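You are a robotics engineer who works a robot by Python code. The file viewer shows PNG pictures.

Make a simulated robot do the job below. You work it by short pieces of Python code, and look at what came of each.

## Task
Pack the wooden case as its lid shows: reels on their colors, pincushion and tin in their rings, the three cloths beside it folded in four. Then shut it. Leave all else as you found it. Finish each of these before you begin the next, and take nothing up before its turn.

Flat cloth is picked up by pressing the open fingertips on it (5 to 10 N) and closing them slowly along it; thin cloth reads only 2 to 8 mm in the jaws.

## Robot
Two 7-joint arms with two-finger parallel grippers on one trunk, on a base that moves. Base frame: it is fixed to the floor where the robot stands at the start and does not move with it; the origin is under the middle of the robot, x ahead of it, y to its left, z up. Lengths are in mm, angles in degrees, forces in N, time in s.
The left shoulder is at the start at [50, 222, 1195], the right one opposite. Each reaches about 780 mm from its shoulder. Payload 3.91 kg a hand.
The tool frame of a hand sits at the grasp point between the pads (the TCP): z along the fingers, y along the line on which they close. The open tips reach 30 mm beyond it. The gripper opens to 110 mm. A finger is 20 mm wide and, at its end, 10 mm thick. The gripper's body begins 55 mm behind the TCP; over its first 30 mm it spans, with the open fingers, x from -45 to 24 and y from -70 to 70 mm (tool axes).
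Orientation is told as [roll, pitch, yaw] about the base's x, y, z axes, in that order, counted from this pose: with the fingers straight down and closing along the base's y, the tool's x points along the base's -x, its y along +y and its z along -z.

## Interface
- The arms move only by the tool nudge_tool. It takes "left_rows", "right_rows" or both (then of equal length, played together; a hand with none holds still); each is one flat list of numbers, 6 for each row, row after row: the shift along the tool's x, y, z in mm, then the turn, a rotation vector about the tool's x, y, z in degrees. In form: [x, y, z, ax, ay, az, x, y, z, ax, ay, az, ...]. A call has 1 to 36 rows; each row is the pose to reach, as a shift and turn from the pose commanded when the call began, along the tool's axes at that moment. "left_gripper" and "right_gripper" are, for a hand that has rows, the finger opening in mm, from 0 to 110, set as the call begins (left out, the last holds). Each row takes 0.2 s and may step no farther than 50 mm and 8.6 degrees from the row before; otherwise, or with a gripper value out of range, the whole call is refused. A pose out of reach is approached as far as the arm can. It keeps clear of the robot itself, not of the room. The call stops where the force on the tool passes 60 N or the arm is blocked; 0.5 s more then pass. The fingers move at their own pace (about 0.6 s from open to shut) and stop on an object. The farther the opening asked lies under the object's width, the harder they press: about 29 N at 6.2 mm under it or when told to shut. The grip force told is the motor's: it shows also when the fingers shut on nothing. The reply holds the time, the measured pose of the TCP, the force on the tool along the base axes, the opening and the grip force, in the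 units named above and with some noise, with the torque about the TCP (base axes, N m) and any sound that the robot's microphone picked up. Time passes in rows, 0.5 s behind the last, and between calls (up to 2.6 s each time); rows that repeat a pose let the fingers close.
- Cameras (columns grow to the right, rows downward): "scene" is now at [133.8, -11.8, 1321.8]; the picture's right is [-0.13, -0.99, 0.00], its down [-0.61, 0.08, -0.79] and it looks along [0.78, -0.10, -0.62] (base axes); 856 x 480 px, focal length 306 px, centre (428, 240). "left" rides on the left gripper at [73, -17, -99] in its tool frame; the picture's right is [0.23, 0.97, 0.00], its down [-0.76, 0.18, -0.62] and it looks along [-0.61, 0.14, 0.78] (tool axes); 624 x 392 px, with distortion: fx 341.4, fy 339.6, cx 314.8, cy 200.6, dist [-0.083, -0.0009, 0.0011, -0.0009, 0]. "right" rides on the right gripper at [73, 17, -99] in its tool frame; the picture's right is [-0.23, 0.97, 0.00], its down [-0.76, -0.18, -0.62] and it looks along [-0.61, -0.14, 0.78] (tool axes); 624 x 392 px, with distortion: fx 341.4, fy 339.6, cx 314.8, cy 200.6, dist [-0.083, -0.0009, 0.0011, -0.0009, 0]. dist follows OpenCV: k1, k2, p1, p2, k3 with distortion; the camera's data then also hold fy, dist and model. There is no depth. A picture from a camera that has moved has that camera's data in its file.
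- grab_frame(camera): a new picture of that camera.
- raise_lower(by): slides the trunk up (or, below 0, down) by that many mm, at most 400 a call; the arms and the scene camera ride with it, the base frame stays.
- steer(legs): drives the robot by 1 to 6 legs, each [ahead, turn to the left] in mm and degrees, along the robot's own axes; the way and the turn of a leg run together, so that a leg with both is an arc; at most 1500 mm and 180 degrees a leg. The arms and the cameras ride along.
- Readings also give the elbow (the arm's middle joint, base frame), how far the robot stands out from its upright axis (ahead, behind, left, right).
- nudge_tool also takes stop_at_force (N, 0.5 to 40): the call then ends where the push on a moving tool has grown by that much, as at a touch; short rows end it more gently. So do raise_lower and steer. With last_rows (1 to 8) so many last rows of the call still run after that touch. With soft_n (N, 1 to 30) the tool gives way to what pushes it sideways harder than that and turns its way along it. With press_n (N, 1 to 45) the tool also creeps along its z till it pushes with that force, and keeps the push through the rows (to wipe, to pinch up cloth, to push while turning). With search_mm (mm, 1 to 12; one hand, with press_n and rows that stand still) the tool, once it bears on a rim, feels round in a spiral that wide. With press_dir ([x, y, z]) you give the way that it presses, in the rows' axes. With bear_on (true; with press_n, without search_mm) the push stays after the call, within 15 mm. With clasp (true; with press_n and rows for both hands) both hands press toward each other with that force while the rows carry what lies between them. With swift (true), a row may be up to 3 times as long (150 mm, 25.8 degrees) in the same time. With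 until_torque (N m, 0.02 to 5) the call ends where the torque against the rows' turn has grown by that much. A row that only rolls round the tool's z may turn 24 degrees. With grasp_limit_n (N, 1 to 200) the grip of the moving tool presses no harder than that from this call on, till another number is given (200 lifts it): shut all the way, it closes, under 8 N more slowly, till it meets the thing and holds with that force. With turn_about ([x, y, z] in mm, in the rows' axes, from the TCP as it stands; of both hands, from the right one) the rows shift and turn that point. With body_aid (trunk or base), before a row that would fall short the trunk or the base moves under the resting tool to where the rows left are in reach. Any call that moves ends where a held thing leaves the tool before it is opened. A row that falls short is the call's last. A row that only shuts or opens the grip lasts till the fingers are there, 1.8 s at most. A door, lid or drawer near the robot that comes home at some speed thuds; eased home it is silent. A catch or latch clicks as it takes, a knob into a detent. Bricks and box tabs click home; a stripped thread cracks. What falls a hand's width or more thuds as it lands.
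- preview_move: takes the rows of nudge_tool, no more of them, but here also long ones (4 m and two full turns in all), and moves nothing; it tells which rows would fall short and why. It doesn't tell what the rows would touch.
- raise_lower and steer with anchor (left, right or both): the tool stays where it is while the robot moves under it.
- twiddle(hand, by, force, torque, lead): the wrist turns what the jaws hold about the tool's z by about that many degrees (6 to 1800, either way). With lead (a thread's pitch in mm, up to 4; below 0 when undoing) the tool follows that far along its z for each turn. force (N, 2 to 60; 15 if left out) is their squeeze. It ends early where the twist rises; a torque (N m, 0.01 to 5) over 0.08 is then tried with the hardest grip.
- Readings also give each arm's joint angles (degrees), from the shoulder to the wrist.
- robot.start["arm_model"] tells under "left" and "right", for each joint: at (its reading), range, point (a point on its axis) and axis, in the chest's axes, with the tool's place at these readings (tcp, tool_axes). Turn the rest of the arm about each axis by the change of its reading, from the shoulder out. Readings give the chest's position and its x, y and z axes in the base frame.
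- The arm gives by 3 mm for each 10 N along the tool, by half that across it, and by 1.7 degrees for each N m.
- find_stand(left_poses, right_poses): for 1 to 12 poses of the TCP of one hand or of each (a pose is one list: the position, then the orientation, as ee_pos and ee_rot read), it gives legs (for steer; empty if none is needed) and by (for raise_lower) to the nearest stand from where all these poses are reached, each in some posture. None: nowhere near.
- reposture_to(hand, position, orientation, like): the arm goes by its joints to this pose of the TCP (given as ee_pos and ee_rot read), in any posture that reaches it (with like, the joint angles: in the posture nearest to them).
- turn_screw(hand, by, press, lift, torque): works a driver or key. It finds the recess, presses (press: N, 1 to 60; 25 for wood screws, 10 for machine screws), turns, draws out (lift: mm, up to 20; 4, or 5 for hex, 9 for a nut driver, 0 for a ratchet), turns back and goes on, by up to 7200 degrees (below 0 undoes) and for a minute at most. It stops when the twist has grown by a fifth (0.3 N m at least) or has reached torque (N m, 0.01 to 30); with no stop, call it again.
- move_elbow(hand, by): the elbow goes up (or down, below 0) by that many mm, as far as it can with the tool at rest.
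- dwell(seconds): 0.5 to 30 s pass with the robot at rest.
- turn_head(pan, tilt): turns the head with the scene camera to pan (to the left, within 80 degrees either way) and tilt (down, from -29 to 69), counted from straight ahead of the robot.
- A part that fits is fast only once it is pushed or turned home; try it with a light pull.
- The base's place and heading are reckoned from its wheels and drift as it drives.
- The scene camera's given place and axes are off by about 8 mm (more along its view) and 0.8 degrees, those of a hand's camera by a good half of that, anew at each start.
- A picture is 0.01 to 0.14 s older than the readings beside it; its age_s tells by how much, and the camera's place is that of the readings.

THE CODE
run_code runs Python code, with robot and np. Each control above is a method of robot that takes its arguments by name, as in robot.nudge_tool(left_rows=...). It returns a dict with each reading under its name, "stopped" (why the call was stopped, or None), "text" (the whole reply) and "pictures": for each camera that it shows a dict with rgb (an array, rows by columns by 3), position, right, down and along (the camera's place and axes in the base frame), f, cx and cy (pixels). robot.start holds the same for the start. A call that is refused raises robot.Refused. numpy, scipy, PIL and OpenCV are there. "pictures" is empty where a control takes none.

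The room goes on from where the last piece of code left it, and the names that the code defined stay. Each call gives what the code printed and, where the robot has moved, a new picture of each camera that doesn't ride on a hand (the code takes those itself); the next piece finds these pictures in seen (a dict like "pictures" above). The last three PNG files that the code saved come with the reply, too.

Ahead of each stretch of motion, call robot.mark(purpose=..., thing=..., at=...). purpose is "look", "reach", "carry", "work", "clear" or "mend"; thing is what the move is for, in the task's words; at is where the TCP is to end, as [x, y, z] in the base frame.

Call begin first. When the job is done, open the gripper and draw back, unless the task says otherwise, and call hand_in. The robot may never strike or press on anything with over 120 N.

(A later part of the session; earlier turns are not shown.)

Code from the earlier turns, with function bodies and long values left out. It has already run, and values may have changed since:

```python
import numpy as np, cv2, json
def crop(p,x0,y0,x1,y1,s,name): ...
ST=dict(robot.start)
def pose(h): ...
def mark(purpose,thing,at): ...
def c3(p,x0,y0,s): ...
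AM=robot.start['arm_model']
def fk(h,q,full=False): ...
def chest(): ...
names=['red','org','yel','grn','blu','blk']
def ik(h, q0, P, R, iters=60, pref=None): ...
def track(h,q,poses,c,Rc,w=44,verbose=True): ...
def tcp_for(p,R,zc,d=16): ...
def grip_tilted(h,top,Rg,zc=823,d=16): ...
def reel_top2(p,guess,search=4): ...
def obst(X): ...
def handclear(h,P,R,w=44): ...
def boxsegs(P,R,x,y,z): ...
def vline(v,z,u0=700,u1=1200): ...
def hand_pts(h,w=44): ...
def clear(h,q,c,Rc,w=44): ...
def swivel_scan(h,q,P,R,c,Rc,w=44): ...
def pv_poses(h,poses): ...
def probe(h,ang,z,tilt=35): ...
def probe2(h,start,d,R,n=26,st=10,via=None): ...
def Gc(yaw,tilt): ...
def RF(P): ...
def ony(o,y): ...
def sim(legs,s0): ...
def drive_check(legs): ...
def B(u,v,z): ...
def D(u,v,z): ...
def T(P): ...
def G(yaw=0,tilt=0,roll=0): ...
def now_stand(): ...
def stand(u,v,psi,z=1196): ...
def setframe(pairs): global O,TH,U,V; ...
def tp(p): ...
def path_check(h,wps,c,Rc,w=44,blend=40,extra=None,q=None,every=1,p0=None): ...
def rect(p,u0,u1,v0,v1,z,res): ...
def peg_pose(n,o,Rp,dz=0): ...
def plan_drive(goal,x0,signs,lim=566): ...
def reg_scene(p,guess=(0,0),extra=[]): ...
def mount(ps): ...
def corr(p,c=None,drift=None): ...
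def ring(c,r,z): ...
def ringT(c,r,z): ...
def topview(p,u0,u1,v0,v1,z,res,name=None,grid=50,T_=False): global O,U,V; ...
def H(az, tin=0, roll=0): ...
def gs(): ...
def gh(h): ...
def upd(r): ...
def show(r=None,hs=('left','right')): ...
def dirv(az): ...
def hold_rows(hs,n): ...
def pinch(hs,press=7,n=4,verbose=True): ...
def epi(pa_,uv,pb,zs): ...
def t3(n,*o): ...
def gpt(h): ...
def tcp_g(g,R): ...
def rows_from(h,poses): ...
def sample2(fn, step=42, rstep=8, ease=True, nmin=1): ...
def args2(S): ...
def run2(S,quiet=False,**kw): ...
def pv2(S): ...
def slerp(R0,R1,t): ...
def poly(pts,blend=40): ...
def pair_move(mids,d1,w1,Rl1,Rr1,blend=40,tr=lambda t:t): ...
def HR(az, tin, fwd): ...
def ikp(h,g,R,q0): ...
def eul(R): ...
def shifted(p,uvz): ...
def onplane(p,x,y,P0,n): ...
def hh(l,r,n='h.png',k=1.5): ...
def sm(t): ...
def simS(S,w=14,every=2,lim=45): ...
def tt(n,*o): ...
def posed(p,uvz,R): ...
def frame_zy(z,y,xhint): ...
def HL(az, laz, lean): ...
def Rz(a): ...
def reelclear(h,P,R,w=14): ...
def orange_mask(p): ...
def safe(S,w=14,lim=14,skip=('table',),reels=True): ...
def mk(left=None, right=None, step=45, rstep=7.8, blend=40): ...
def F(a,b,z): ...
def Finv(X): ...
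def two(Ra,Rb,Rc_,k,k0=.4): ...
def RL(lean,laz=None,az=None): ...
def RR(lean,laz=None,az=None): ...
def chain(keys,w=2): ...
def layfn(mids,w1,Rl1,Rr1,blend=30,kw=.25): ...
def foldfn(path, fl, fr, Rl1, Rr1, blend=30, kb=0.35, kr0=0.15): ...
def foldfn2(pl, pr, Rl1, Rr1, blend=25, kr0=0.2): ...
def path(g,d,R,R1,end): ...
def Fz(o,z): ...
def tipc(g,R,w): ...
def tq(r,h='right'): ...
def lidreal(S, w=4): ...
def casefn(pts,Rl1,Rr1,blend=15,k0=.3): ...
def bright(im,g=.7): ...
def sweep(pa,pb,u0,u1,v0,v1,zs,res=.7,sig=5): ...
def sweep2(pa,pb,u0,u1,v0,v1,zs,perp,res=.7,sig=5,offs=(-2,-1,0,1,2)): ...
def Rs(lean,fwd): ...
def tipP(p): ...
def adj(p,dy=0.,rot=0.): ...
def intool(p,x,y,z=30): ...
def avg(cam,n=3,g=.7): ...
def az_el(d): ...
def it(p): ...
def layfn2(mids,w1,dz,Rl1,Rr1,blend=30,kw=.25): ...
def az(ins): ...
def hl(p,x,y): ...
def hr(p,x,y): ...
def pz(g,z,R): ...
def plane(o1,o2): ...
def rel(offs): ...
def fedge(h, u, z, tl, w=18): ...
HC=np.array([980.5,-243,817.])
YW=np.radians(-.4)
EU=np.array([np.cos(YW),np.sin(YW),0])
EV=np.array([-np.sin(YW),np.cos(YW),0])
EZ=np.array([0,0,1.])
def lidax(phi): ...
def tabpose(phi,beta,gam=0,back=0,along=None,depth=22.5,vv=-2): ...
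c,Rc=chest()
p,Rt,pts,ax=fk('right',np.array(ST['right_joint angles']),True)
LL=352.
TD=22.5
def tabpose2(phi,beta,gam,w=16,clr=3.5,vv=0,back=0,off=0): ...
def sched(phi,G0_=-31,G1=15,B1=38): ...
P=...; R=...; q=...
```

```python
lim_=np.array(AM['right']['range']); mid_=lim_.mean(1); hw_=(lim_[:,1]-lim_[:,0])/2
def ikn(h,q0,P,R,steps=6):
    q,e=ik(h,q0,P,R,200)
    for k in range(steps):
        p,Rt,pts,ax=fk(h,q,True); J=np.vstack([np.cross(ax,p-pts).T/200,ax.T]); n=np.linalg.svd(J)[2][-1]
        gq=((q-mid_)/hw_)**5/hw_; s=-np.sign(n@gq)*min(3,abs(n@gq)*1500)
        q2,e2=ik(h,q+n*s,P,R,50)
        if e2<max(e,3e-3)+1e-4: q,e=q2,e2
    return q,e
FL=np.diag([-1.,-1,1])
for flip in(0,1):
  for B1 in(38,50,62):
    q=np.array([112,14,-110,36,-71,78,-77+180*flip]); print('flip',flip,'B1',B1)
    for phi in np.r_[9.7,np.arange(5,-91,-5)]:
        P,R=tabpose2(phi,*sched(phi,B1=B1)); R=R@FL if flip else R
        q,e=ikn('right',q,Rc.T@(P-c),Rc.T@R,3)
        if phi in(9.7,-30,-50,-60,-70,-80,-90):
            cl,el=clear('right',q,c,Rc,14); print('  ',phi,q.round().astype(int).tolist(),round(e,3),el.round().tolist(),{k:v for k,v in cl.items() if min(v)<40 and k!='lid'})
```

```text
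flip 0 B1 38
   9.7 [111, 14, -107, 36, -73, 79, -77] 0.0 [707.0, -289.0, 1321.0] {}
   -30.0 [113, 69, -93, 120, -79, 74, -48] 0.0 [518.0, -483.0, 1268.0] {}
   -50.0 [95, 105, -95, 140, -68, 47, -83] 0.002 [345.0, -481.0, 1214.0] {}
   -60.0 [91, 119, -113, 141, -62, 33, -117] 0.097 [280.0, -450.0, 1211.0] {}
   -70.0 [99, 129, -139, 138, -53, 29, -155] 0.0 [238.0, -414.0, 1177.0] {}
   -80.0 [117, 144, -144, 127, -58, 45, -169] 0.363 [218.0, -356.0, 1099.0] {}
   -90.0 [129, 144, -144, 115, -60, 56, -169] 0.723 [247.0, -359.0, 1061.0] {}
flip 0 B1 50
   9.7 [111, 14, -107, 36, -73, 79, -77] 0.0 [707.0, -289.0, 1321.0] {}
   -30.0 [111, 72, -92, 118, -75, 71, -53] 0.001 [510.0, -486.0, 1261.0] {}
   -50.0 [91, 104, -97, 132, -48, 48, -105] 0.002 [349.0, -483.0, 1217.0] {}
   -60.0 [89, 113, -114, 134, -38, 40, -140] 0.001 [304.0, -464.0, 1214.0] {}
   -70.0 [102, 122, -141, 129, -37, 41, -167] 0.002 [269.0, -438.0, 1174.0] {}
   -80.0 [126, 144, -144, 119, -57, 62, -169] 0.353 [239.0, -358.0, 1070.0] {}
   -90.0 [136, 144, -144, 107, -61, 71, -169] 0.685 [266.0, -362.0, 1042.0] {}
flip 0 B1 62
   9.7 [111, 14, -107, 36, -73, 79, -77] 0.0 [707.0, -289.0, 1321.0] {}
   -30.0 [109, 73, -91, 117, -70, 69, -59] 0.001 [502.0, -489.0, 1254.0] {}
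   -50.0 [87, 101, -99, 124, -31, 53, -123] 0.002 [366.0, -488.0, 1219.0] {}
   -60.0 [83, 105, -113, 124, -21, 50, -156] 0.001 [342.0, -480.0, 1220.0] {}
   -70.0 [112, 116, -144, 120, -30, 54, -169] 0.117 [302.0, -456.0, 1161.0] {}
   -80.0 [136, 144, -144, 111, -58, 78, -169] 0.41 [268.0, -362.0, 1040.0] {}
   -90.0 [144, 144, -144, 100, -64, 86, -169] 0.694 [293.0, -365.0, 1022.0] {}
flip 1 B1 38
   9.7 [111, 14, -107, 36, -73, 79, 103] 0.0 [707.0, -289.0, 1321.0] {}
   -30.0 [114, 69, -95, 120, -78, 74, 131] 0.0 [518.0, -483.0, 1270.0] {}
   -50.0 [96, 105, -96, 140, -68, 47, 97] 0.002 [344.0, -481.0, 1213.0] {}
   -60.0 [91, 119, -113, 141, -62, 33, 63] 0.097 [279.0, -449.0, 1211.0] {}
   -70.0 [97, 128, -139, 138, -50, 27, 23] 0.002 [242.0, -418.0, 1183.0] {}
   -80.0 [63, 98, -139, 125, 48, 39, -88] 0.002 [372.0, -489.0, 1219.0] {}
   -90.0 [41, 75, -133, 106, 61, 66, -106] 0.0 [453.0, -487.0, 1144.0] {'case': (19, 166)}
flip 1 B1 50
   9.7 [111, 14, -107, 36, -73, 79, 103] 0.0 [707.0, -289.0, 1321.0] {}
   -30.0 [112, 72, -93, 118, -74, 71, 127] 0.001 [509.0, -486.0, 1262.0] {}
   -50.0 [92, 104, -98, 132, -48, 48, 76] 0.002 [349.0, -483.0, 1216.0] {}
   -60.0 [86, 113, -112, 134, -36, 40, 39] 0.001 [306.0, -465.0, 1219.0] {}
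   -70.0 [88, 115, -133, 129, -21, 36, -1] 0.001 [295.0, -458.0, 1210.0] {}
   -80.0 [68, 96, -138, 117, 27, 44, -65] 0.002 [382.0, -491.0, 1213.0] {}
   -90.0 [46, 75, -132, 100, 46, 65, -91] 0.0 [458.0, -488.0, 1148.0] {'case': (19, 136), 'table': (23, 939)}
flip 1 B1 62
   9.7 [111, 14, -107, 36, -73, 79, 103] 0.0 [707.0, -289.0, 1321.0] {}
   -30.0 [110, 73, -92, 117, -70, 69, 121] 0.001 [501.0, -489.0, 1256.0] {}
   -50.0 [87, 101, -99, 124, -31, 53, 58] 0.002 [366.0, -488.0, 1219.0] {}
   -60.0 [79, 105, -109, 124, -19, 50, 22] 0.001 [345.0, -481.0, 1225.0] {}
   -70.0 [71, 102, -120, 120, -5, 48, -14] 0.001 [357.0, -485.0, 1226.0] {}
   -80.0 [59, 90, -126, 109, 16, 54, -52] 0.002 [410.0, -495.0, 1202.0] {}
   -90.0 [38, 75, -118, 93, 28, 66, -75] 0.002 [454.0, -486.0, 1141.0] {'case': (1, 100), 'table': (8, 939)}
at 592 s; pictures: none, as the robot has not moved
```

```python
W=18
def tp(phi,back=0,off=0,clr=3.,B1=45):
    P,R=tabpose2(phi,*sched(phi,B1=B1),w=W,clr=clr,back=back,off=off); return P,R@FL
def tabsec(phi,P,R):
    up,bk=lidax(phi); return [(R.T@(B(*(HC+up*a+bk*d))-P)).round(1)[1:].tolist() for a,d in((LL,TD-2.7),(LL+23,TD-2.7),(LL+23,TD+2.7),(LL,TD+2.7),(LL,0),(LL,45))]
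for phi in(9.7,0,-10,-25): print(phi,tabsec(phi,*tp(phi)))
Pr,Rr=pose('right'); Pl,Rl=pose('left')
Pg,Rg_=tp(9.7,back=38)
def Rmid(az,fwd): return HR(az,0,fwd)
Rw=[(Pr+D(4,0,45),Rr),(B(820,-322,980),Rmid(55,0)),(B(850,-305,1120),Rmid(-5,8)),(B(935,-272,1255),Rmid(-62,17)),(Pg+D(-22,0,12),Rg_),(Pg,Rg_)]
Lend=HL(75,-60,14)
Lw=[(Pl+D(4,0,45),Rl),(B(808,-110,965),slerp(Rl,Lend,.3)),(B(800,40,1000),slerp(Rl,Lend,.65)),(B(785,150,1005),Lend)]
S=mk(left=Lw,right=Rw,step=36,blend=40)
print(len(S['left']),T(Pg)); simS(S,18,3); print(pv2(S),safe(S,w=18,skip=('table','case'),lim=8),lidreal(S,18))
```

```text
11, -89, 11, 169] 150.94 {'wall': (32, 211)}
right 861 [14121, 21666, 18167] [118, -20, -130, 11, -89, 12, 169] 151.48 {'wall': (32, 211)}
right 864 [14167, 21742, 18229] [118, -20, -130, 11, -89, 12, 169] 152.02 {'wall': (32, 211)}
right 867 [14214, 21817, 18291] [118, -20, -130, 11, -89, 12, 169] 152.56 {'wall': (32, 211)}
right 870 [14260, 21893, 18353] [118, -20, -130, 11, -89, 12, 169] 153.1 {'wall': (32, 211)}
right 873 [14306, 21968, 18415] [118, -20, -130, 11, -89, 12, 169] 153.64 {'wall': (32, 211)}
right 876 [14352, 22043, 18477] [118, -20, -130, 11, -89, 12, 169] 154.17 {'wall': (32, 211)}
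right 879 [14398, 22119, 18539] [118, -20, -130, 11, -89, 12, 169] 154.71 {'wall': (32, 211)}
right 882 [14444, 22194, 18601] [118, -20, -130, 11, -89, 12, 169] 155.25 {'wall': (32, 211)}
right 885 [14490, 22270, 18663] [118, -20, -130, 11, -89, 12, 169] 155.79 {'wall': (32, 211)}
right 888 [14536, 22345, 18725] [118, -20, -130, 11, -89, 12, 169] 156.33 {'wall': (32, 211)}
right 891 [14582, 22421, 18787] [118, -20, -130, 11, -89, 12, 169] 156.87 {'wall': (32, 211)}
right 894 [14628, 22496, 18849] [118, -20, -130, 11, -89, 12, 169] 157.41 {'wall': (32, 211)}
right 897 [14674, 22571, 18911] [118, -20, -130, 11, -89, 12, 169] 157.95 {'wall': (32, 211)}
right 900 [14721, 22647, 18973] [118, -20, -130, 11, -89, 12, 169] 158.49 {'wall': (32, 211)}
right 903 [14767, 22722, 19035] [118, -20, -130, 11, -89, 12, 169] 159.03 {'wall': (31, 211)}
right 906 [14813, 22798, 19097] [117, -20, -130, 11, -89, 12, 169] 159.57 {'wall': (31, 211)}
right 909 [14859, 22873, 19159] [117, -20, -130, 11, -89, 12, 169] 160.11 {'wall': (31, 211)}
right 912 [14905, 22948, 19221] [117, -20, -130, 11, -89, 12, 169] 160.65 {'wall': (31, 211)}
right 915 [14951, 23024, 19283] [117, -20, -130, 11, -89, 12, 169] 161.19 {'wall': (31, 211)}
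right 918 [14997, 23099, 19345] [117, -20, -130, 11, -89, 12, 169] 161.73 {'wall': (31, 211)}
right 921 [15043, 23175, 19407] [117, -20, -130, 11, -89, 12, 169] 162.27 {'wall': (31, 211)}
right 924 [15089, 23250, 19469] [117, -20, -130, 11, -89, 12, 169] 162.81 {'wall': (31, 211)}
right 927 [15135, 23325, 19531] [117, -20, -130, 11, -89, 12, 169] 163.35 {'wall': (31, 211)}
right 930 [15181, 23401, 19592] [117, -20, -129, 11, -89, 12, 169] 163.89 {'wall': (31, 211)}
right 933 [15228, 23476, 19654] [117, -20, -129, 11, -89, 12, 169] 164.43 {'wall': (31, 211)}
right 936 [15274, 23552, 19716] [117, -20, -129, 11, -89, 12, 169] 164.97 {'wall': (31, 211)}
right 939 [15320, 23627, 19778] [117, -20, -129, 11, -89, 12, 169] 165.51 {'wall': (31, 211)}
right 942 [15366, 23702, 19840] [117, -20, -129, 11, -89, 12, 169] 166.04 {'wall': (31, 210)}
right 945 [15412, 23778, 19902] [117, -20, -129, 11, -89, 12, 169] 166.58 {'wall': (31, 210)}
right 948 [15458, 23853, 19964] [117, -20, -129, 11, -89, 12, 169] 167.12 {'wall': (31, 210)}
right 951 [15504, 23929, 20026] [117, -20, -129, 11, -89, 12, 169] 167.66 {'wall': (31, 210)}
right 954 [15550, 24004, 20088] [117, -20, -129, 11, -89, 12, 169] 168.2 {'wall': (31, 210)}
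right 957 [15596, 24080, 20150] [117, -20, -129, 11, -89, 12, 169] 168.74 {'wall': (31, 210)}
right 960 [15643, 24155, 20212] [117, -20, -129, 11, -89, 12, 169] 169.28 {'wall': (31, 210)}
right 963 [15690, 24230, 20273] [117, -20, -129, 11, -89, 12, 169] 169.82 {'wall': (30, 210)}
right 966 [15737, 24305, 20335] [117, -20, -129, 11, -89, 12, 169] 170.36 {'wall': (30, 210)}
right 969 [15785, 24380, 20396] [117, -20, -129, 11, -89, 12, 169] 170.9 {'wall': (30, 210)}
right 972 [15832, 24456, 20458] [117, -20, -129, 11, -89, 12, 169] 171.44 {'wall': (30, 210)}
right 975 [15879, 24531, 20519] [117, -20, -129, 11, -89, 12, 169] 171.98 {'wall': (30, 210)}
right 978 [15926, 24606, 20580] [117, -20, -129, 11, -89, 12, 169] 172.52 {'wall': (30, 210)}
right 981 [15973, 24681, 20642] [117, -20, -129, 11, -89, 12, 169] 173.06 {'wall': (30, 210)}
right 984 [16020, 24756, 20703] [117, -20, -129, 11, -89, 12, 169] 173.6 {'wall': (30, 210)}
right 987 [16067, 24832, 20765] [117, -20, -129, 11, -89, 12, 169] 174.14 {'wall': (30, 210)}
right 990 [16114, 24907, 20826] [117, -20, -129, 11, -89, 12, 169] 174.68 {'wall': (30, 210)}
right 993 [16161, 24982, 20888] [117, -20, -129, 11, -89, 12, 169] 175.22 {'wall': (30, 209)}
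right 996 [16209, 25057, 20949] [117, -20, -129, 11, -89, 12, 169] 175.76 {'wall': (30, 209)}
right 999 [16256, 25132, 21011] [117, -20, -129, 11, -89, 12, 169] 176.3 {'wall': (30, 209)}
right 1002 [16303, 25208, 21072] [117, -20, -129, 11, -89, 12, 169] 176.84 {'wall': (29, 209)}
right 1005 [16350, 25283, 21134] [117, -20, -129, 11, -89, 12, 169] 177.38 {'wall': (29, 209)}
right 1008 [16397, 25358, 21195] [117, -20, -129, 11, -89, 12, 169] 177.92 {'wall': (29, 209)}
right 1011 [16444, 25433, 21256] [117, -20, -129, 11, -89, 12, 169] 178.46 {'wall': (29, 209)}
right 1014 [16491, 25508, 21318] [117, -20, -129, 11, -89, 12, 169] 179.0 {'wall': (29, 209)}
right 1017 [16538, 25584, 21379] [117, -20, -129, 11, -89, 12, 169] 179.54 {'wall': (29, 209)}
right 1020 [16586, 25659, 21441] [117, -20, -129, 11, -89, 12, 169] 180.08 {'wall': (29, 209)}
right 1023 [16633, 25734, 21502] [117, -20, -129, 11, -89, 12, 169] 180.62 {'wall': (29, 209)}
right 1026 [16680, 25809, 21564] [117, -20, -129, 11, -89, 12, 169] 181.16 {'wall': (29, 209)}
right 1029 [16727, 25884, 21625] [117, -20, -129, 11, -89, 12, 169] 181.7 {'wall': (29, 209)}
right 1032 [16774, 25960, 21687] [117, -20, -129, 11, -89, 12, 169] 182.24 {'wall': (29, 209)}
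right 1035 [16821, 26035, 21748] [117, -20, -129, 11, -89, 12, 169] 182.78 {'wall': (29, 209)}
right 1038 [16868, 26110, 21809] [117, -20, -129, 11, -89, 12, 169] 183.32 {'wall': (29, 209)}
right 1041 [16915, 26185, 21871] [117, -20, -129, 11, -89, 12, 169] 183.86 {'wall': (29, 208)}
right 1044 [16963, 26260, 21932] [117, -20, -129, 11, -89, 12, 169] 184.4 {'wall': (28, 208)}
right 1047 [17010, 26335, 21994] [117, -20, -129, 11, -89, 13, 169] 184.94 {'wall': (28, 208)}
right 1050 [17057, 26411, 22055] [117, -20, -129, 11, -89, 13, 169] 185.48 {'wall': (28, 208)}
right 1053 [17104, 26486, 22117] [117, -20, -129, 11, -89, 13, 169] 186.02 {'wall': (28, 208)}
right 1056 [17151, 26561, 22178] [117, -20, -129, 11, -89, 13, 169] 186.56 {'wall': (28, 208)}
right 1059 [17198, 26636, 22240] [117, -20, -129, 11, -89, 13, 169] 187.1 {'wall': (28, 208)}
right 1062 [17245, 26711, 22301] [117, -20, -129, 11, -89, 13, 169] 187.64 {'wall': (28, 208)}
right 1065 [17292, 26787, 22363] [117, -20, -129, 11, -89, 13, 169] 188.18 {'wall': (28, 208)}
right 1068 [17339, 26862, 22424] [117, -20, -129, 11, -89, 13, 169] 188.72 {'wall': (28, 208)}
right 1071 [17387, 26937, 22485] [117, -20, -129, 11, -89, 13, 169] 189.26 {'wall': (28, 208)}
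right 1074 [17434, 27012, 22547] [116, -20, -129, 11, -89, 13, 169] 189.8 {'wall': (28, 208)}
right 1077 [17465, 27037, 22562] [116, -20, -128, 11, -89, 13, 169] 190.01 {'wall': (27, 207)}
right 1080 [17460, 26978, 22502] [116, -20, -128, 11, -89, 13, 169] 189.63 {'wall': (26, 206)}
right 1083 [17444, 26912, 22440] [116, -20, -128, 11, -89, 13, 169] 189.2 {'wall': (25, 206)}
right 1086 [17403, 26835, 22376] [116, -20, -128, 11, -89, 13, 169] 188.66 {'wall': (25, 206)}
right 1089 [17363, 26758, 22313] [116, -20, -128, 11, -89, 13, 169] 188.12 {'wall': (25, 205)}
right 1092 [17326, 26686, 22253] [116, -20, -128, 11, -89, 13, 169] 187.62 {'wall': (25, 205)}
right 1093 [17320, 26676, 22245] [116, -20, -128, 11, -89, 13, 169] 187.55 {'wall': (25, 205)}
Traceback (most recent call last):
  File "code339", line 14, in <module>
    print(len(S['left']),T(Pg)); simS(S,18,3); print(pv2(S),safe(S,w=18,skip=('table','case'),lim=8),lidreal(S,18))
                                                     ~~~^^^
  File "code94", line 21, in pv2
    def pv2(S): t=robot.preview_move(**args2(S))['text']; print(len(list(S.values())[0]),'rows:',t); return 'every row' in t
                  ~~~~~~~~~~~~~~~~~~^^^^^^^^^^^^
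Refused: rows must be a list of 6 to 216 entries
at 592 s; pictures: none, as the robot has not moved
```

```python
import types
used={}
for n,f in list(globals().items()):
    if isinstance(f,types.FunctionType) and f.__globals__ is globals():
        def names(co):
            s=set(co.co_names)
            for k in co.co_consts:
                if isinstance(k,types.CodeType): s|=names(k)
            return s
        for k in names(f.__code__):
            if k in globals() and not isinstance(globals()[k],(types.FunctionType,types.ModuleType,type)): used.setdefault(k,[]).append(n)
for k,v in used.items(): print(k,str(globals()[k])[:60].replace('\n',' '),v[:6])
```

```text
S0 {'position': array([ 133.8,  -11.8, 1321.8]), 'right': array ['sa']
R0 {'left': array([[ 0.5,  0.8,  0.1],        [ 0.8, -0.5, -0.1 ['ra', 'rel', 'fedge']
U [ 1.  -0.2  0. ] ['B', 'T', 'rect', 'D', 'setframe', 'topview']
W 18 ['B', 'rect', 'grip_tilted', 'D', 'tp']
V [0.2 1.  0. ] ['B', 'T', 'rect', 'D', 'setframe', 'topview']
O [  8.6 -11.5   0. ] ['B', 'T', 'show', 'rect', 'setframe', 'topview']
RZ [[-1.  0.  0.]  [ 0.  1.  0.]  [ 0.  0. -1.]] ['Rm', 'rpy', 'G', 'probe', 'Gc', 'eul']
ST {'stopped': None, 'text': 'time: 0.0\nleft_ee_pos: [403.7, - ['upd', 'pose', 'show', 'chest', 'fingers', 'grabh']
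robot <__main__.Robot object at 0x7f1fb31bc980> ['go', 'pv', 'mark', 'grab', 'still', 'pv_poses']
AM {'left': {'at': [117.36, 11.67, -95.33, 87.85, -63.3, 91.47, ['fk', 'ik']
TH -0.24150124658753327 ['G', 'stand', 'now_stand', 'setframe']
R [[ 0.7 -0.2  0.7]  [-0.7  0.1  0.7]  [-0.2 -1.  -0.1]] ['it']
P [ 525.8 -413.7  842.7] ['it']
MNT {'left': (array([  73.7,  -15.9, -101.1]), array([[ 0.2, -0. ['corr']
x [790.2 814.3] ['circ', 'BA', 'plan_drive']
r_ 32.4 ['circ', 'ik', 'plan_drive', 'reg_scene', 'rows_from', 'sample2']
OBS [({'position': array([ 560.9,  -21.4, 1300.1]), 'right': arr ['add', 'BA']
DR {0: array([-8.9, -4.4,  0.4])} ['BA']
STAND 4 ['BA', 'gs', 'gh']
FOBS [({'position': array([ 569.7, -364.1, 1228.3]), 'right': arr ['BA']
PT {'dblk': array([ 628.8, -557.3,  787. ]), 'dblu': array([ 64 ['BA', 'pick_place']
CAL {'scene': array([ 1.6,  1.2, -5.1, -0.4, -0.2, -0.6]), 'left ['BA', 'corr0']
OFF [0. 0. 0.] ['obst', 'lidreal']
CU [1. 0. 0.] ['obst', 'lidreal']
CO [ 749.6 -245.4    0. ] ['obst', 'lidreal']
LID_A 0.16580627893946132 ['obst', 'lidreal']
CV [-0.  1.  0.] ['obst', 'lidreal']
ZT 836.9 ['reel_top2', 'peg_pose']
PU {'dblk': array([ 751.6, -375.5,  787. ]), 'dblu': array([ 75 ['peg_pose', 'reg_scene']
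c [ 422.9  -84.6 1220.5] ['probe', 'probe2', 'ikp', 'chain']
Rc [[ 0.9  0.4 -0. ]  [-0.4  0.9  0. ]  [ 0.   0.   1. ]] ['probe', 'probe2', 'RF', 'ony', 'ikp', 'chain']
c0 [451.5  28.8   0. ] ['RF']
FL [[-1.  0.  0.]  [ 0. -1.  0.]  [ 0.  0.  1.]] ['tp']
SKIP [] ['reg_scene']
tipA [ 751.1 -176.1 1202.7] ['t3']
GD 20.0 ['gpt', 'tcp_g']
A15 [[178. 984.]  [157. 959.]  [118. 926.]  [ 60. 858.]  [ 37. 8 ['az']
Am3 [[ 172. 1002.]  [ 150.  976.]  [ 108.  941.]  [  44.  866.]  ['az']
AL 10.5 ['RL', 'RR']
hs ('left', 'right') ['rel']
G0 {'left': array([ 828.5, -158.6,  828.2]), 'right': array([ 8 ['rel']
E2 [-0.2  1.   0. ] ['F', 'Finv', 'chain', 'layfn', 'layfn2']
E1 [1.  0.2 0. ] ['F', 'Finv']
N0 [717.9  94.8   0. ] ['F', 'Finv']
REELS [array([ 750., -108.,  828.]), array([ 750., -162.,  828.]), ['reelclear']
VM -241.0 ['casefn']
dg [ 1.  -0.1  0. ] ['Rs']
Rg [[-0.2  0.6 -0.7]  [ 0.2 -0.7 -0.7]  [-1.  -0.3  0. ]] ['tipP']
EZ [0. 0. 1.] ['lidax']
EU [ 1. -0.  0.] ['lidax']
EV [0. 1. 0.] ['tabpose', 'tabpose2']
HC [ 980.5 -243.   817. ] ['tabpose', 'tabpose2', 'tabsec']
TD 22.5 ['tabpose2', 'tabsec']
LL 352.0 ['tabpose2', 'tabsec']
mid_ [52. 62.  0. 73.  0.  0.  0.] ['ikn']
hw_ [118.  85. 147.  71. 164. 115. 172.] ['ikn']
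at 592 s; pictures: none, as the robot has not moved
```

```python
W=np.array([0,0,1.]); WF=18
def tp(phi,back=0,off=0,clr=3.,B1=45):
    P,R=tabpose2(phi,*sched(phi,B1=B1),w=WF,clr=clr,back=back,off=off); return P,R@FL
print(B(805,-324,848),pose('right')[0])
for phi in(9.7,0,-10,-25): print(phi,tabsec(phi,*tp(phi)))
Pr,Rr=pose('right'); Pl,Rl=pose('left')
Pg,Rg_=tp(9.7,back=38)
Rw=[(Pr+D(4,0,45),Rr),(B(820,-322,980),Rmid(55,0)),(B(850,-305,1120),Rmid(-5,8)),(B(935,-272,1255),Rmid(-62,17)),(Pg+D(-22,0,12),Rg_),(Pg,Rg_)]
Lend=HL(75,-60,14)
Lw=[(Pl+D(4,0,45),Rl),(B(808,-110,965),slerp(Rl,Lend,.3)),(B(800,40,1000),slerp(Rl,Lend,.65)),(B(785,150,1005),Lend)]
S=mk(left=Lw,right=Rw,step=36,blend=40)
print(len(S['left']),T(Pg))
if len(S['left'])<=36:
    simS(S,18,3); print(pv2(S),safe(S,w=18,skip=('table','case'),lim=8),lidreal(S,18))
```

```text
[ 712.7 -518.6  848. ] [ 713.2 -519.4  847.7]
9.7 [[10.6, 38.6], [-1.3, 18.9], [-5.9, 21.6], [5.9, 41.4], [27.5, 28.4], [-11.0, 51.6]]
0 [[8.4, 37.4], [-0.1, 16.0], [-5.1, 18.0], [3.4, 39.4], [26.8, 30.2], [-15.1, 46.6]]
-10 [[5.9, 35.8], [1.2, 13.3], [-4.1, 14.4], [0.6, 36.9], [25.3, 31.8], [-18.8, 40.9]]
-25 [[1.9, 36.1], [3.1, 13.6], [-2.3, 13.3], [-3.5, 35.8], [21.6, 37.1], [-23.3, 34.8]]
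27 [1041.3 -243.4 1235.8]
left 0 [807, -157, 859] [71, -13, -99, 51, -88, 73, 143] 0.0 {'case': (7, 189)}
left 3 [810, -151, 903] [76, -9, -97, 59, -87, 76, 148] 0.0 {}
left 6 [809, -126, 941] [81, -1, -96, 74, -88, 76, 155] 0.0 {}
left 9 [807, -90, 968] [84, 7, -95, 87, -89, 76, 160] 0.0 {}
left 12 [805, -46, 980] [86, 16, -96, 98, -91, 75, 163] 0.0 {}
left 15 [802, -2, 990] [88, 25, -96, 108, -92, 75, 164] 0.0 {}
left 18 [799, 42, 998] [89, 35, -96, 116, -94, 75, 163] 0.0 {}
left 21 [794, 87, 1002] [90, 45, -96, 124, -97, 74, 162] 0.0 {}
left 24 [787, 132, 1004] [90, 56, -97, 131, -99, 72, 158] 0.0 {}
left 26 [785, 150, 1005] [90, 61, -97, 133, -100, 72, 156] 0.0 {}
right 0 [807, -325, 867] [74, 53, -98, 86, -89, 75, -64] 0.0 {'case': (15, 199)}
right 3 [815, -323, 935] [81, 58, -96, 95, -91, 79, -43] 0.0 {}
right 6 [823, -320, 991] [87, 60, -94, 102, -93, 84, -16] 0.0 {}
right 9 [834, -314, 1044] [92, 60, -90, 102, -90, 88, 7] 0.0 {}
right 12 [846, -308, 1097] [97, 58, -87, 101, -88, 92, 31] 0.0 {}
right 15 [870, -297, 1151] [102, 53, -85, 95, -86, 96, 53] 0.0 {}
right 18 [904, -284, 1205] [107, 46, -83, 85, -86, 98, 74] 0.0 {}
right 21 [943, -269, 1248] [111, 37, -83, 72, -88, 98, 92] 0.0 {}
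right 24 [1008, -247, 1249] [110, 24, -84, 53, -91, 93, 108] 0.0 {}
right 26 [1041, -243, 1236] [108, 16, -85, 38, -93, 89, 105] 0.0 {'lid': (37, 217)}
27 rows: every row is in reach
clearance {('left', 'case'): (7, 0), ('left', 'reels'): (11, 0), ('right', 'case'): (15, 0), ('right', 'reels'): (15, 0), ('right', 'lid'): (37, 26)}
True True {'left': 117.6, 'right': 37.7}
at 592 s; pictures: scene
```

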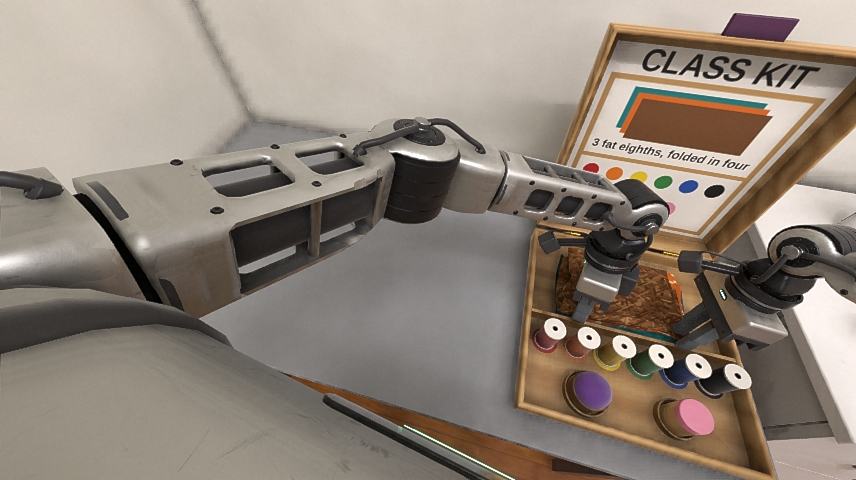

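```python
Sp={'right':S['right'][2::3]+[tp(9.7)]+[tp(p) for p in np.arange(5,-91,-5)]}
print(len(Sp['right'])); ok=pv2(Sp)
S1=mk(left=[(Pl+D(4,0,45),Rl),(B(808,-125,960),slerp(Rl,Lend,.25))],right=[(Pr+D(4,0,45),Rr),(B(818,-322,965),Rmid(68,-3))],step=26,blend=30)
if ok and pv2(S1) and safe(S1,w=18,skip=('table','case'),lim=8):
    mark('clear','brown cloth',S1['right'][-1][0]); run2(S1)
    s23=avg('scene',4,.65); r23=avg('right',3,.6); l23=avg('left',3,.6)
    crop(s23,510,200,770,400,4.5,'a.png'); hh(l23,r23,'b.png',2)
```

```text
30
30 rows: every row is in reach
6 rows: every row is in reach
clearance {('left', 'case'): (12, 0), ('left', 'reels'): (11, 0), ('right', 'case'): (9, 0), ('right', 'reels'): (14, 0)}
left uvz [ 808.8 -124.7  960. ] F [-0.7  0.6 -1.6] w 17.9 g 0.0 elb [ 788.  182. 1182.] q [83, 0, -95, 76, -87, 77, 156]
right uvz [ 817.6 -321.2  964.7] F [-0.8  0.   0.9] w 18.2 g 0.1 elb [ 581. -462. 1204.] q [86, 58, -96, 99, -92, 83, -34]
t 594.3 chest z 1219.9
at 594 s; pictures: scene, a.png, b.png
```

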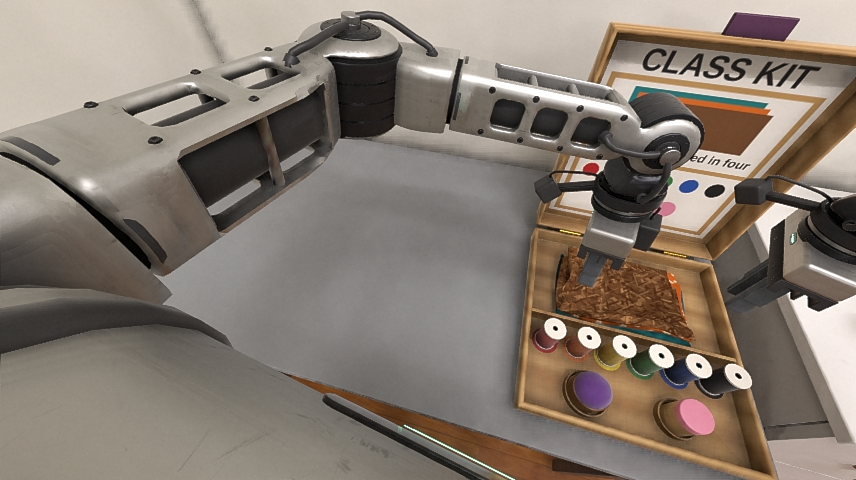

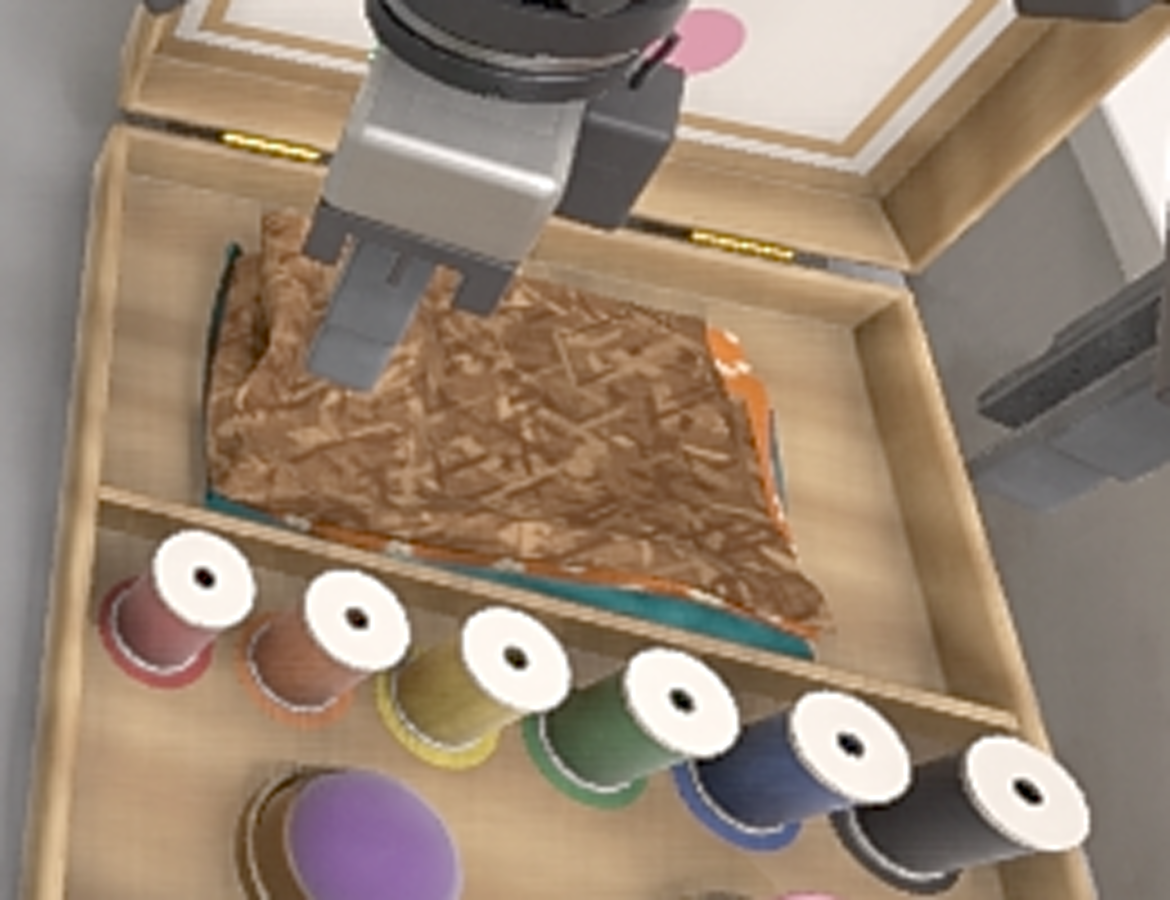

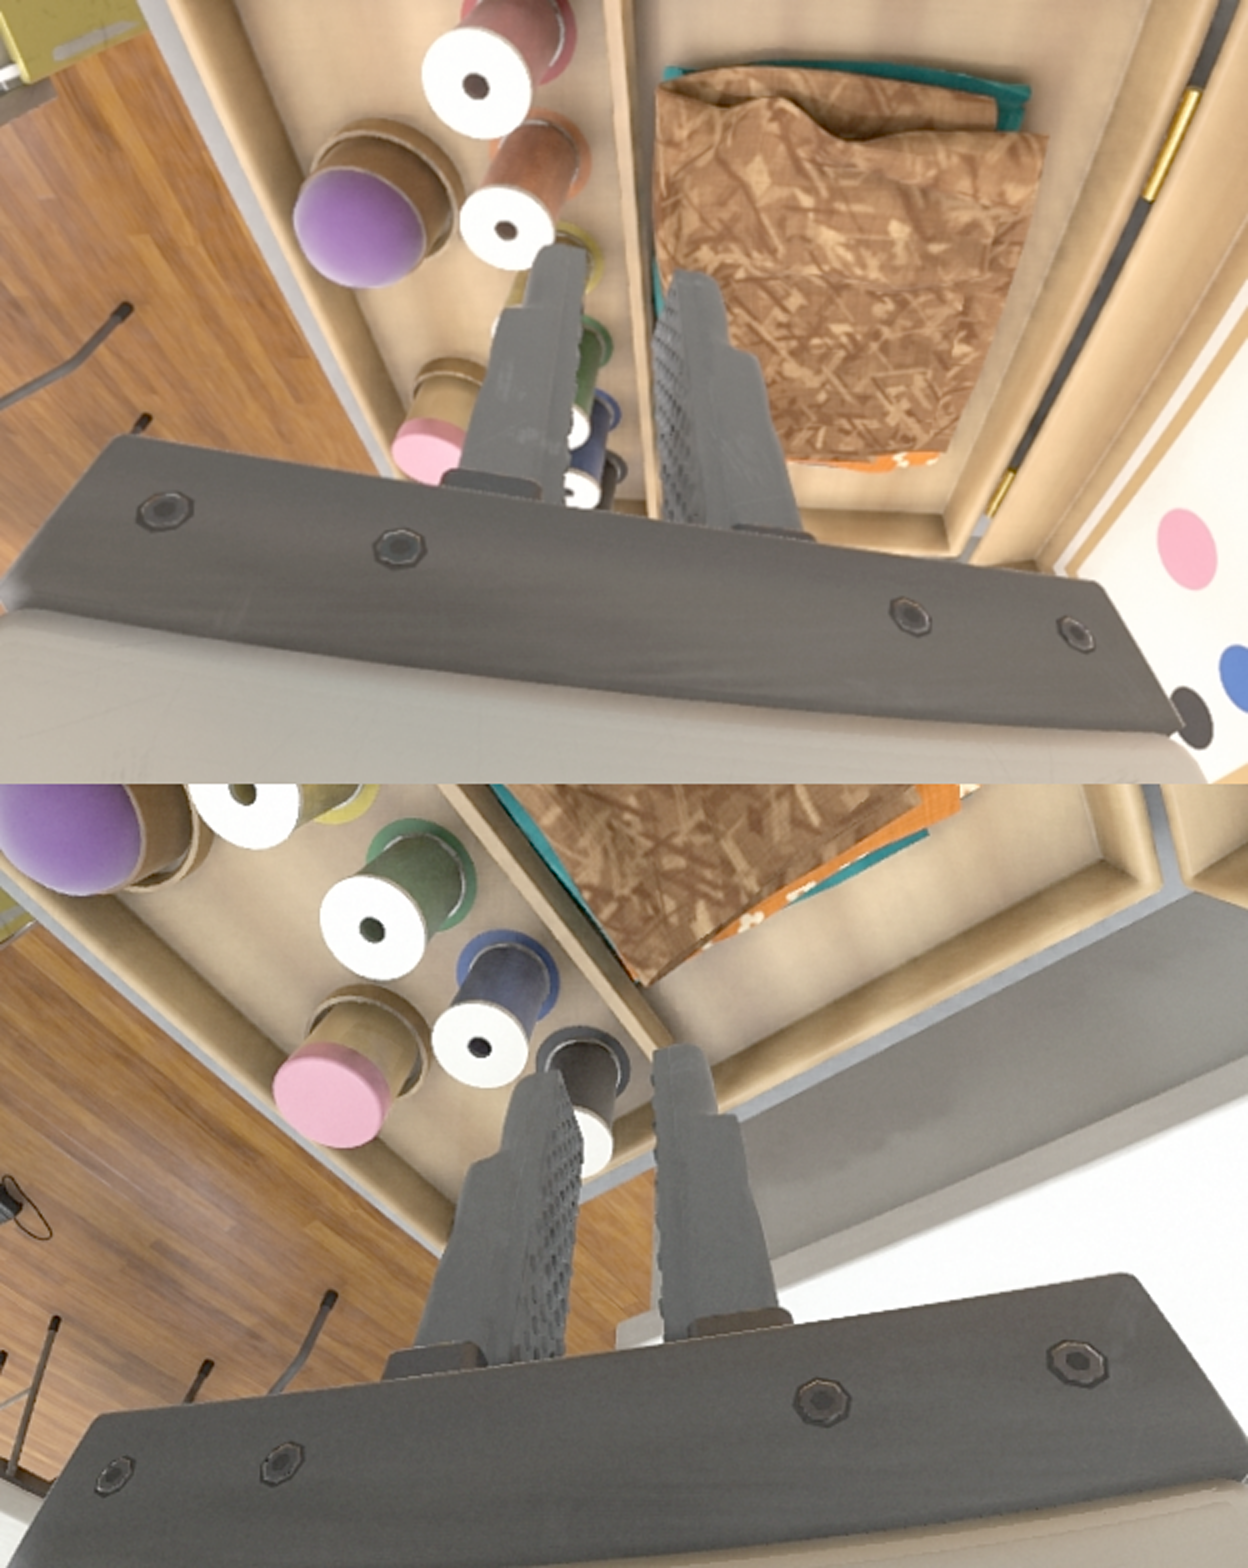

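```python
Sx=c3(s23,510,200,4.5)
def l2(x,y): return (l23,x/2-.25,y/2-.25)
def r2(x,y): return (r23,x/2-.25,(y-784)/2-.25)
tt('top half back-left',Sx(262,213),l2(1047,137)); tt('fold left',Sx(212,470),l2(657,88)); tt('fold right',Sx(828,620),r2(648,986)); tt('back right',Sx(706,318),l2(946,451))
tt('lower half back-left',Sx(240,255),l2(996,98))
tt('pincushion top',Sx(375,845),l2(360,228)); tt('red reel top',Sx(205,578),l2(477,86))
crop(r23,380,0,500,70,9,'a.png'); crop(l23,310,10,560,250,4.5,'b.png')
```

```text
top half back-left [ 924.7 -133.1  839.6] [0.2, 0.2]
fold left [ 803.9 -120.1  829.2] [1.3, 1.3]
fold right [ 806.2 -341.9  822.9] [1.5, 1.5]
back right [ 952.5 -337.4  795.4] [1.6, 1.6]
lower half back-left [ 912.8 -129.1  822.3] [0.8, 0.8]
pincushion top [ 681.8 -173.8  827.8] [1.0, 1.0]
red reel top [ 751.2 -111.9  846.7] [0.1, 0.1]
at 594 s; pictures: a.png, b.png
```

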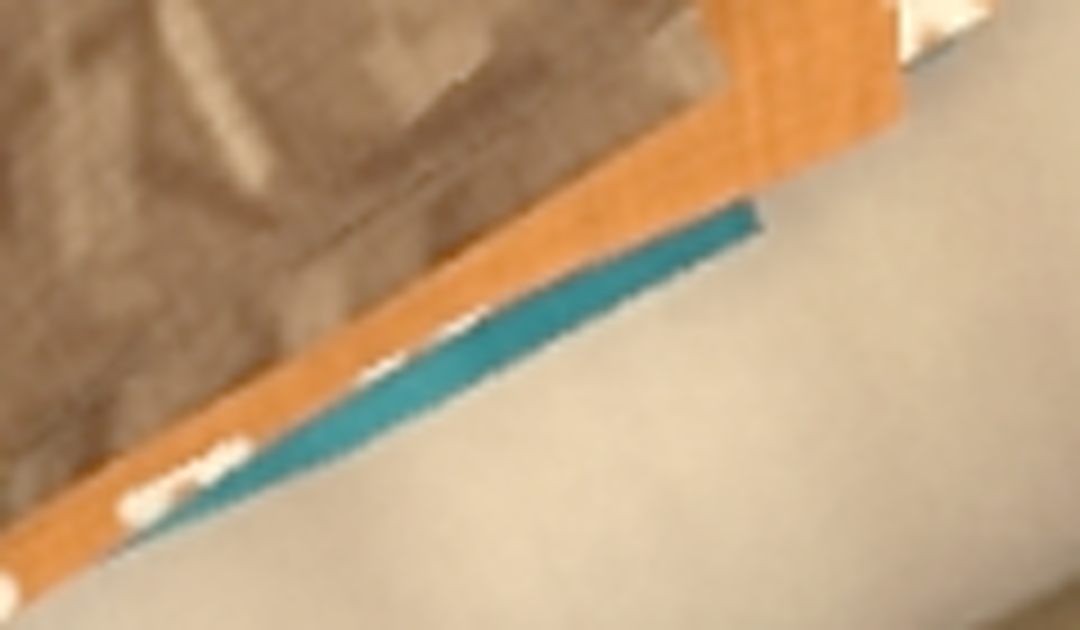

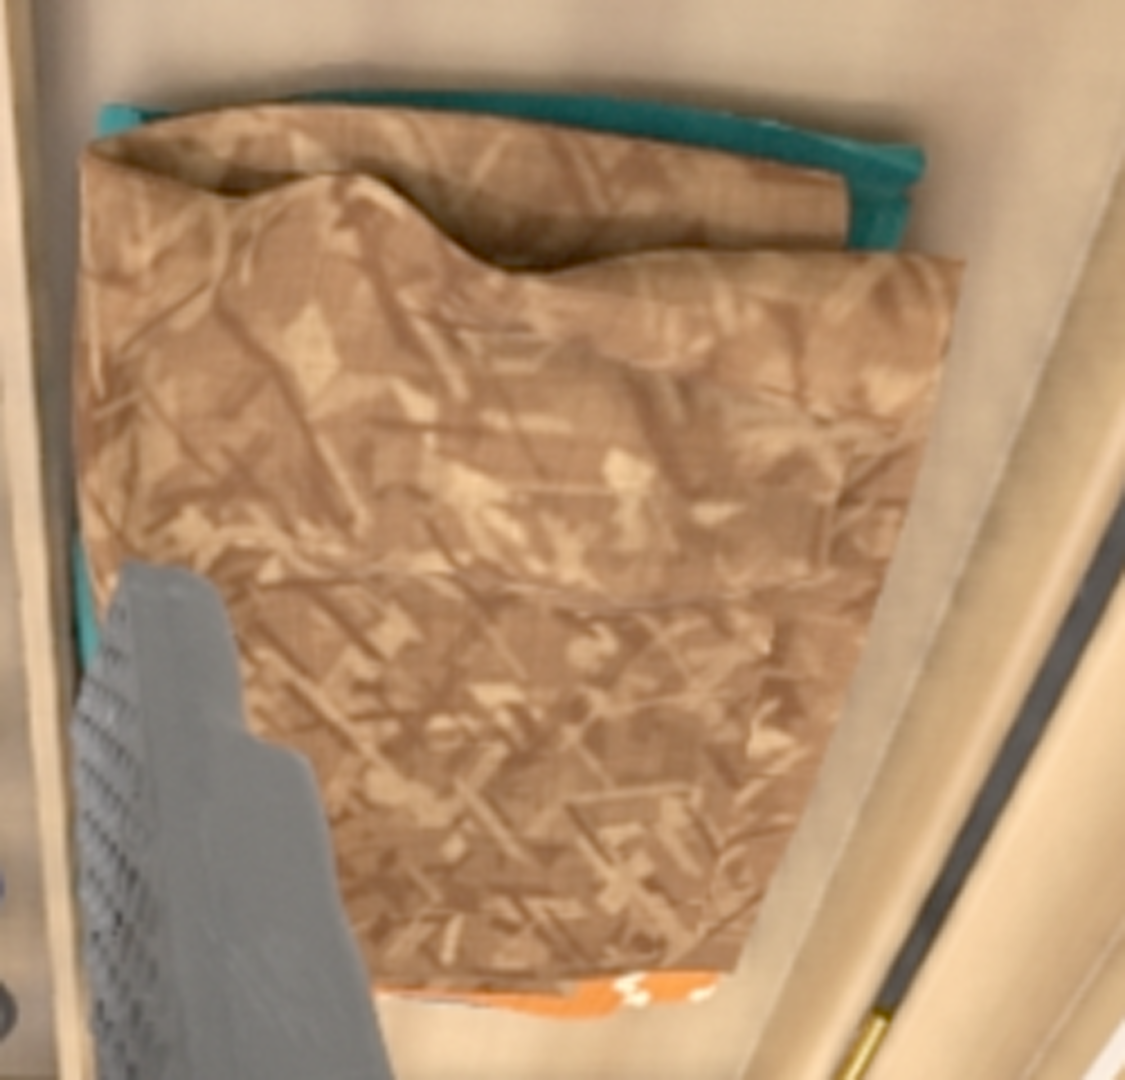

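```python
Pr,Rr=pose('right'); Pl,Rl=pose('left')
Rw=[(B(850,-305,1120),Rmid(-5,8)),(B(935,-272,1250),Rmid(-62,17)),(Pg+D(-22,0,10),Rg_),(Pg,Rg_)]
Lend=HL(62,-60,10)
Lw=[(B(803,20,995),slerp(Rl,Lend,.5)),(B(790,150,1005),Lend)]
S=mk(left=Lw,right=Rw,step=40,blend=45)
simS(S,18,5)
if pv2(S) and safe(S,w=18,lim=20) and min(lidreal(S,18).values())>25:
    mark('reach','lid of the case',S['right'][-1][0]); run2(S)
    s24=avg('scene',4,.7); r24=avg('right',4,.7); l24=avg('left',3,.6)
    crop(r24,0,0,624,392,2,'a.png'); crop(s24,590,0,856,110,4.5,'b.png'); crop(s24,500,200,800,480,3.5,'c.png')
```

```text
left 0 [809, -118, 962] [83, 1, -95, 78, -88, 77, 157] 0.0 {}
left 5 [806, -55, 977] [86, 14, -96, 95, -90, 77, 158] 0.0 {}
left 10 [803, 7, 991] [88, 26, -96, 108, -92, 77, 157] 0.0 {}
left 15 [798, 71, 999] [90, 39, -97, 119, -94, 76, 153] 0.0 {}
left 20 [792, 135, 1004] [91, 54, -98, 128, -97, 75, 145] 0.0 {}
left 22 [790, 150, 1005] [91, 57, -98, 130, -97, 75, 143] 0.0 {}
right 0 [819, -320, 973] [86, 59, -96, 99, -92, 83, -30] 0.0 {}
right 5 [836, -312, 1053] [94, 59, -91, 101, -88, 88, 8] 0.0 {}
right 10 [861, -301, 1133] [102, 55, -87, 97, -86, 94, 47] 0.0 {}
right 15 [915, -280, 1219] [109, 43, -85, 81, -86, 97, 80] 0.0 {}
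right 20 [1006, -248, 1246] [110, 25, -86, 53, -90, 92, 108] 0.0 {}
right 22 [1041, -243, 1236] [109, 16, -86, 38, -91, 89, 105] 0.0 {'lid': (37, 217)}
23 rows: every row is in reach
clearance {('right', 'lid'): (37, 22)}
left uvz [ 789.   149.7 1004.9] F [-0.   1.4 -2. ] w 17.9 g 0.0 elb [ 706.  457. 1221.] q [92, 57, -98, 130, -97, 75, 143]
right uvz [1041.8 -243.9 1235.4] F [ 0.9 -2.5  1.4] w 18.2 g 0.0 elb [ 706. -294. 1316.] q [109, 15, -88, 36, -90, 89, 104]
t 599.5 chest z 1218.7
at 600 s; pictures: scene, a.png, b.png, c.png
```

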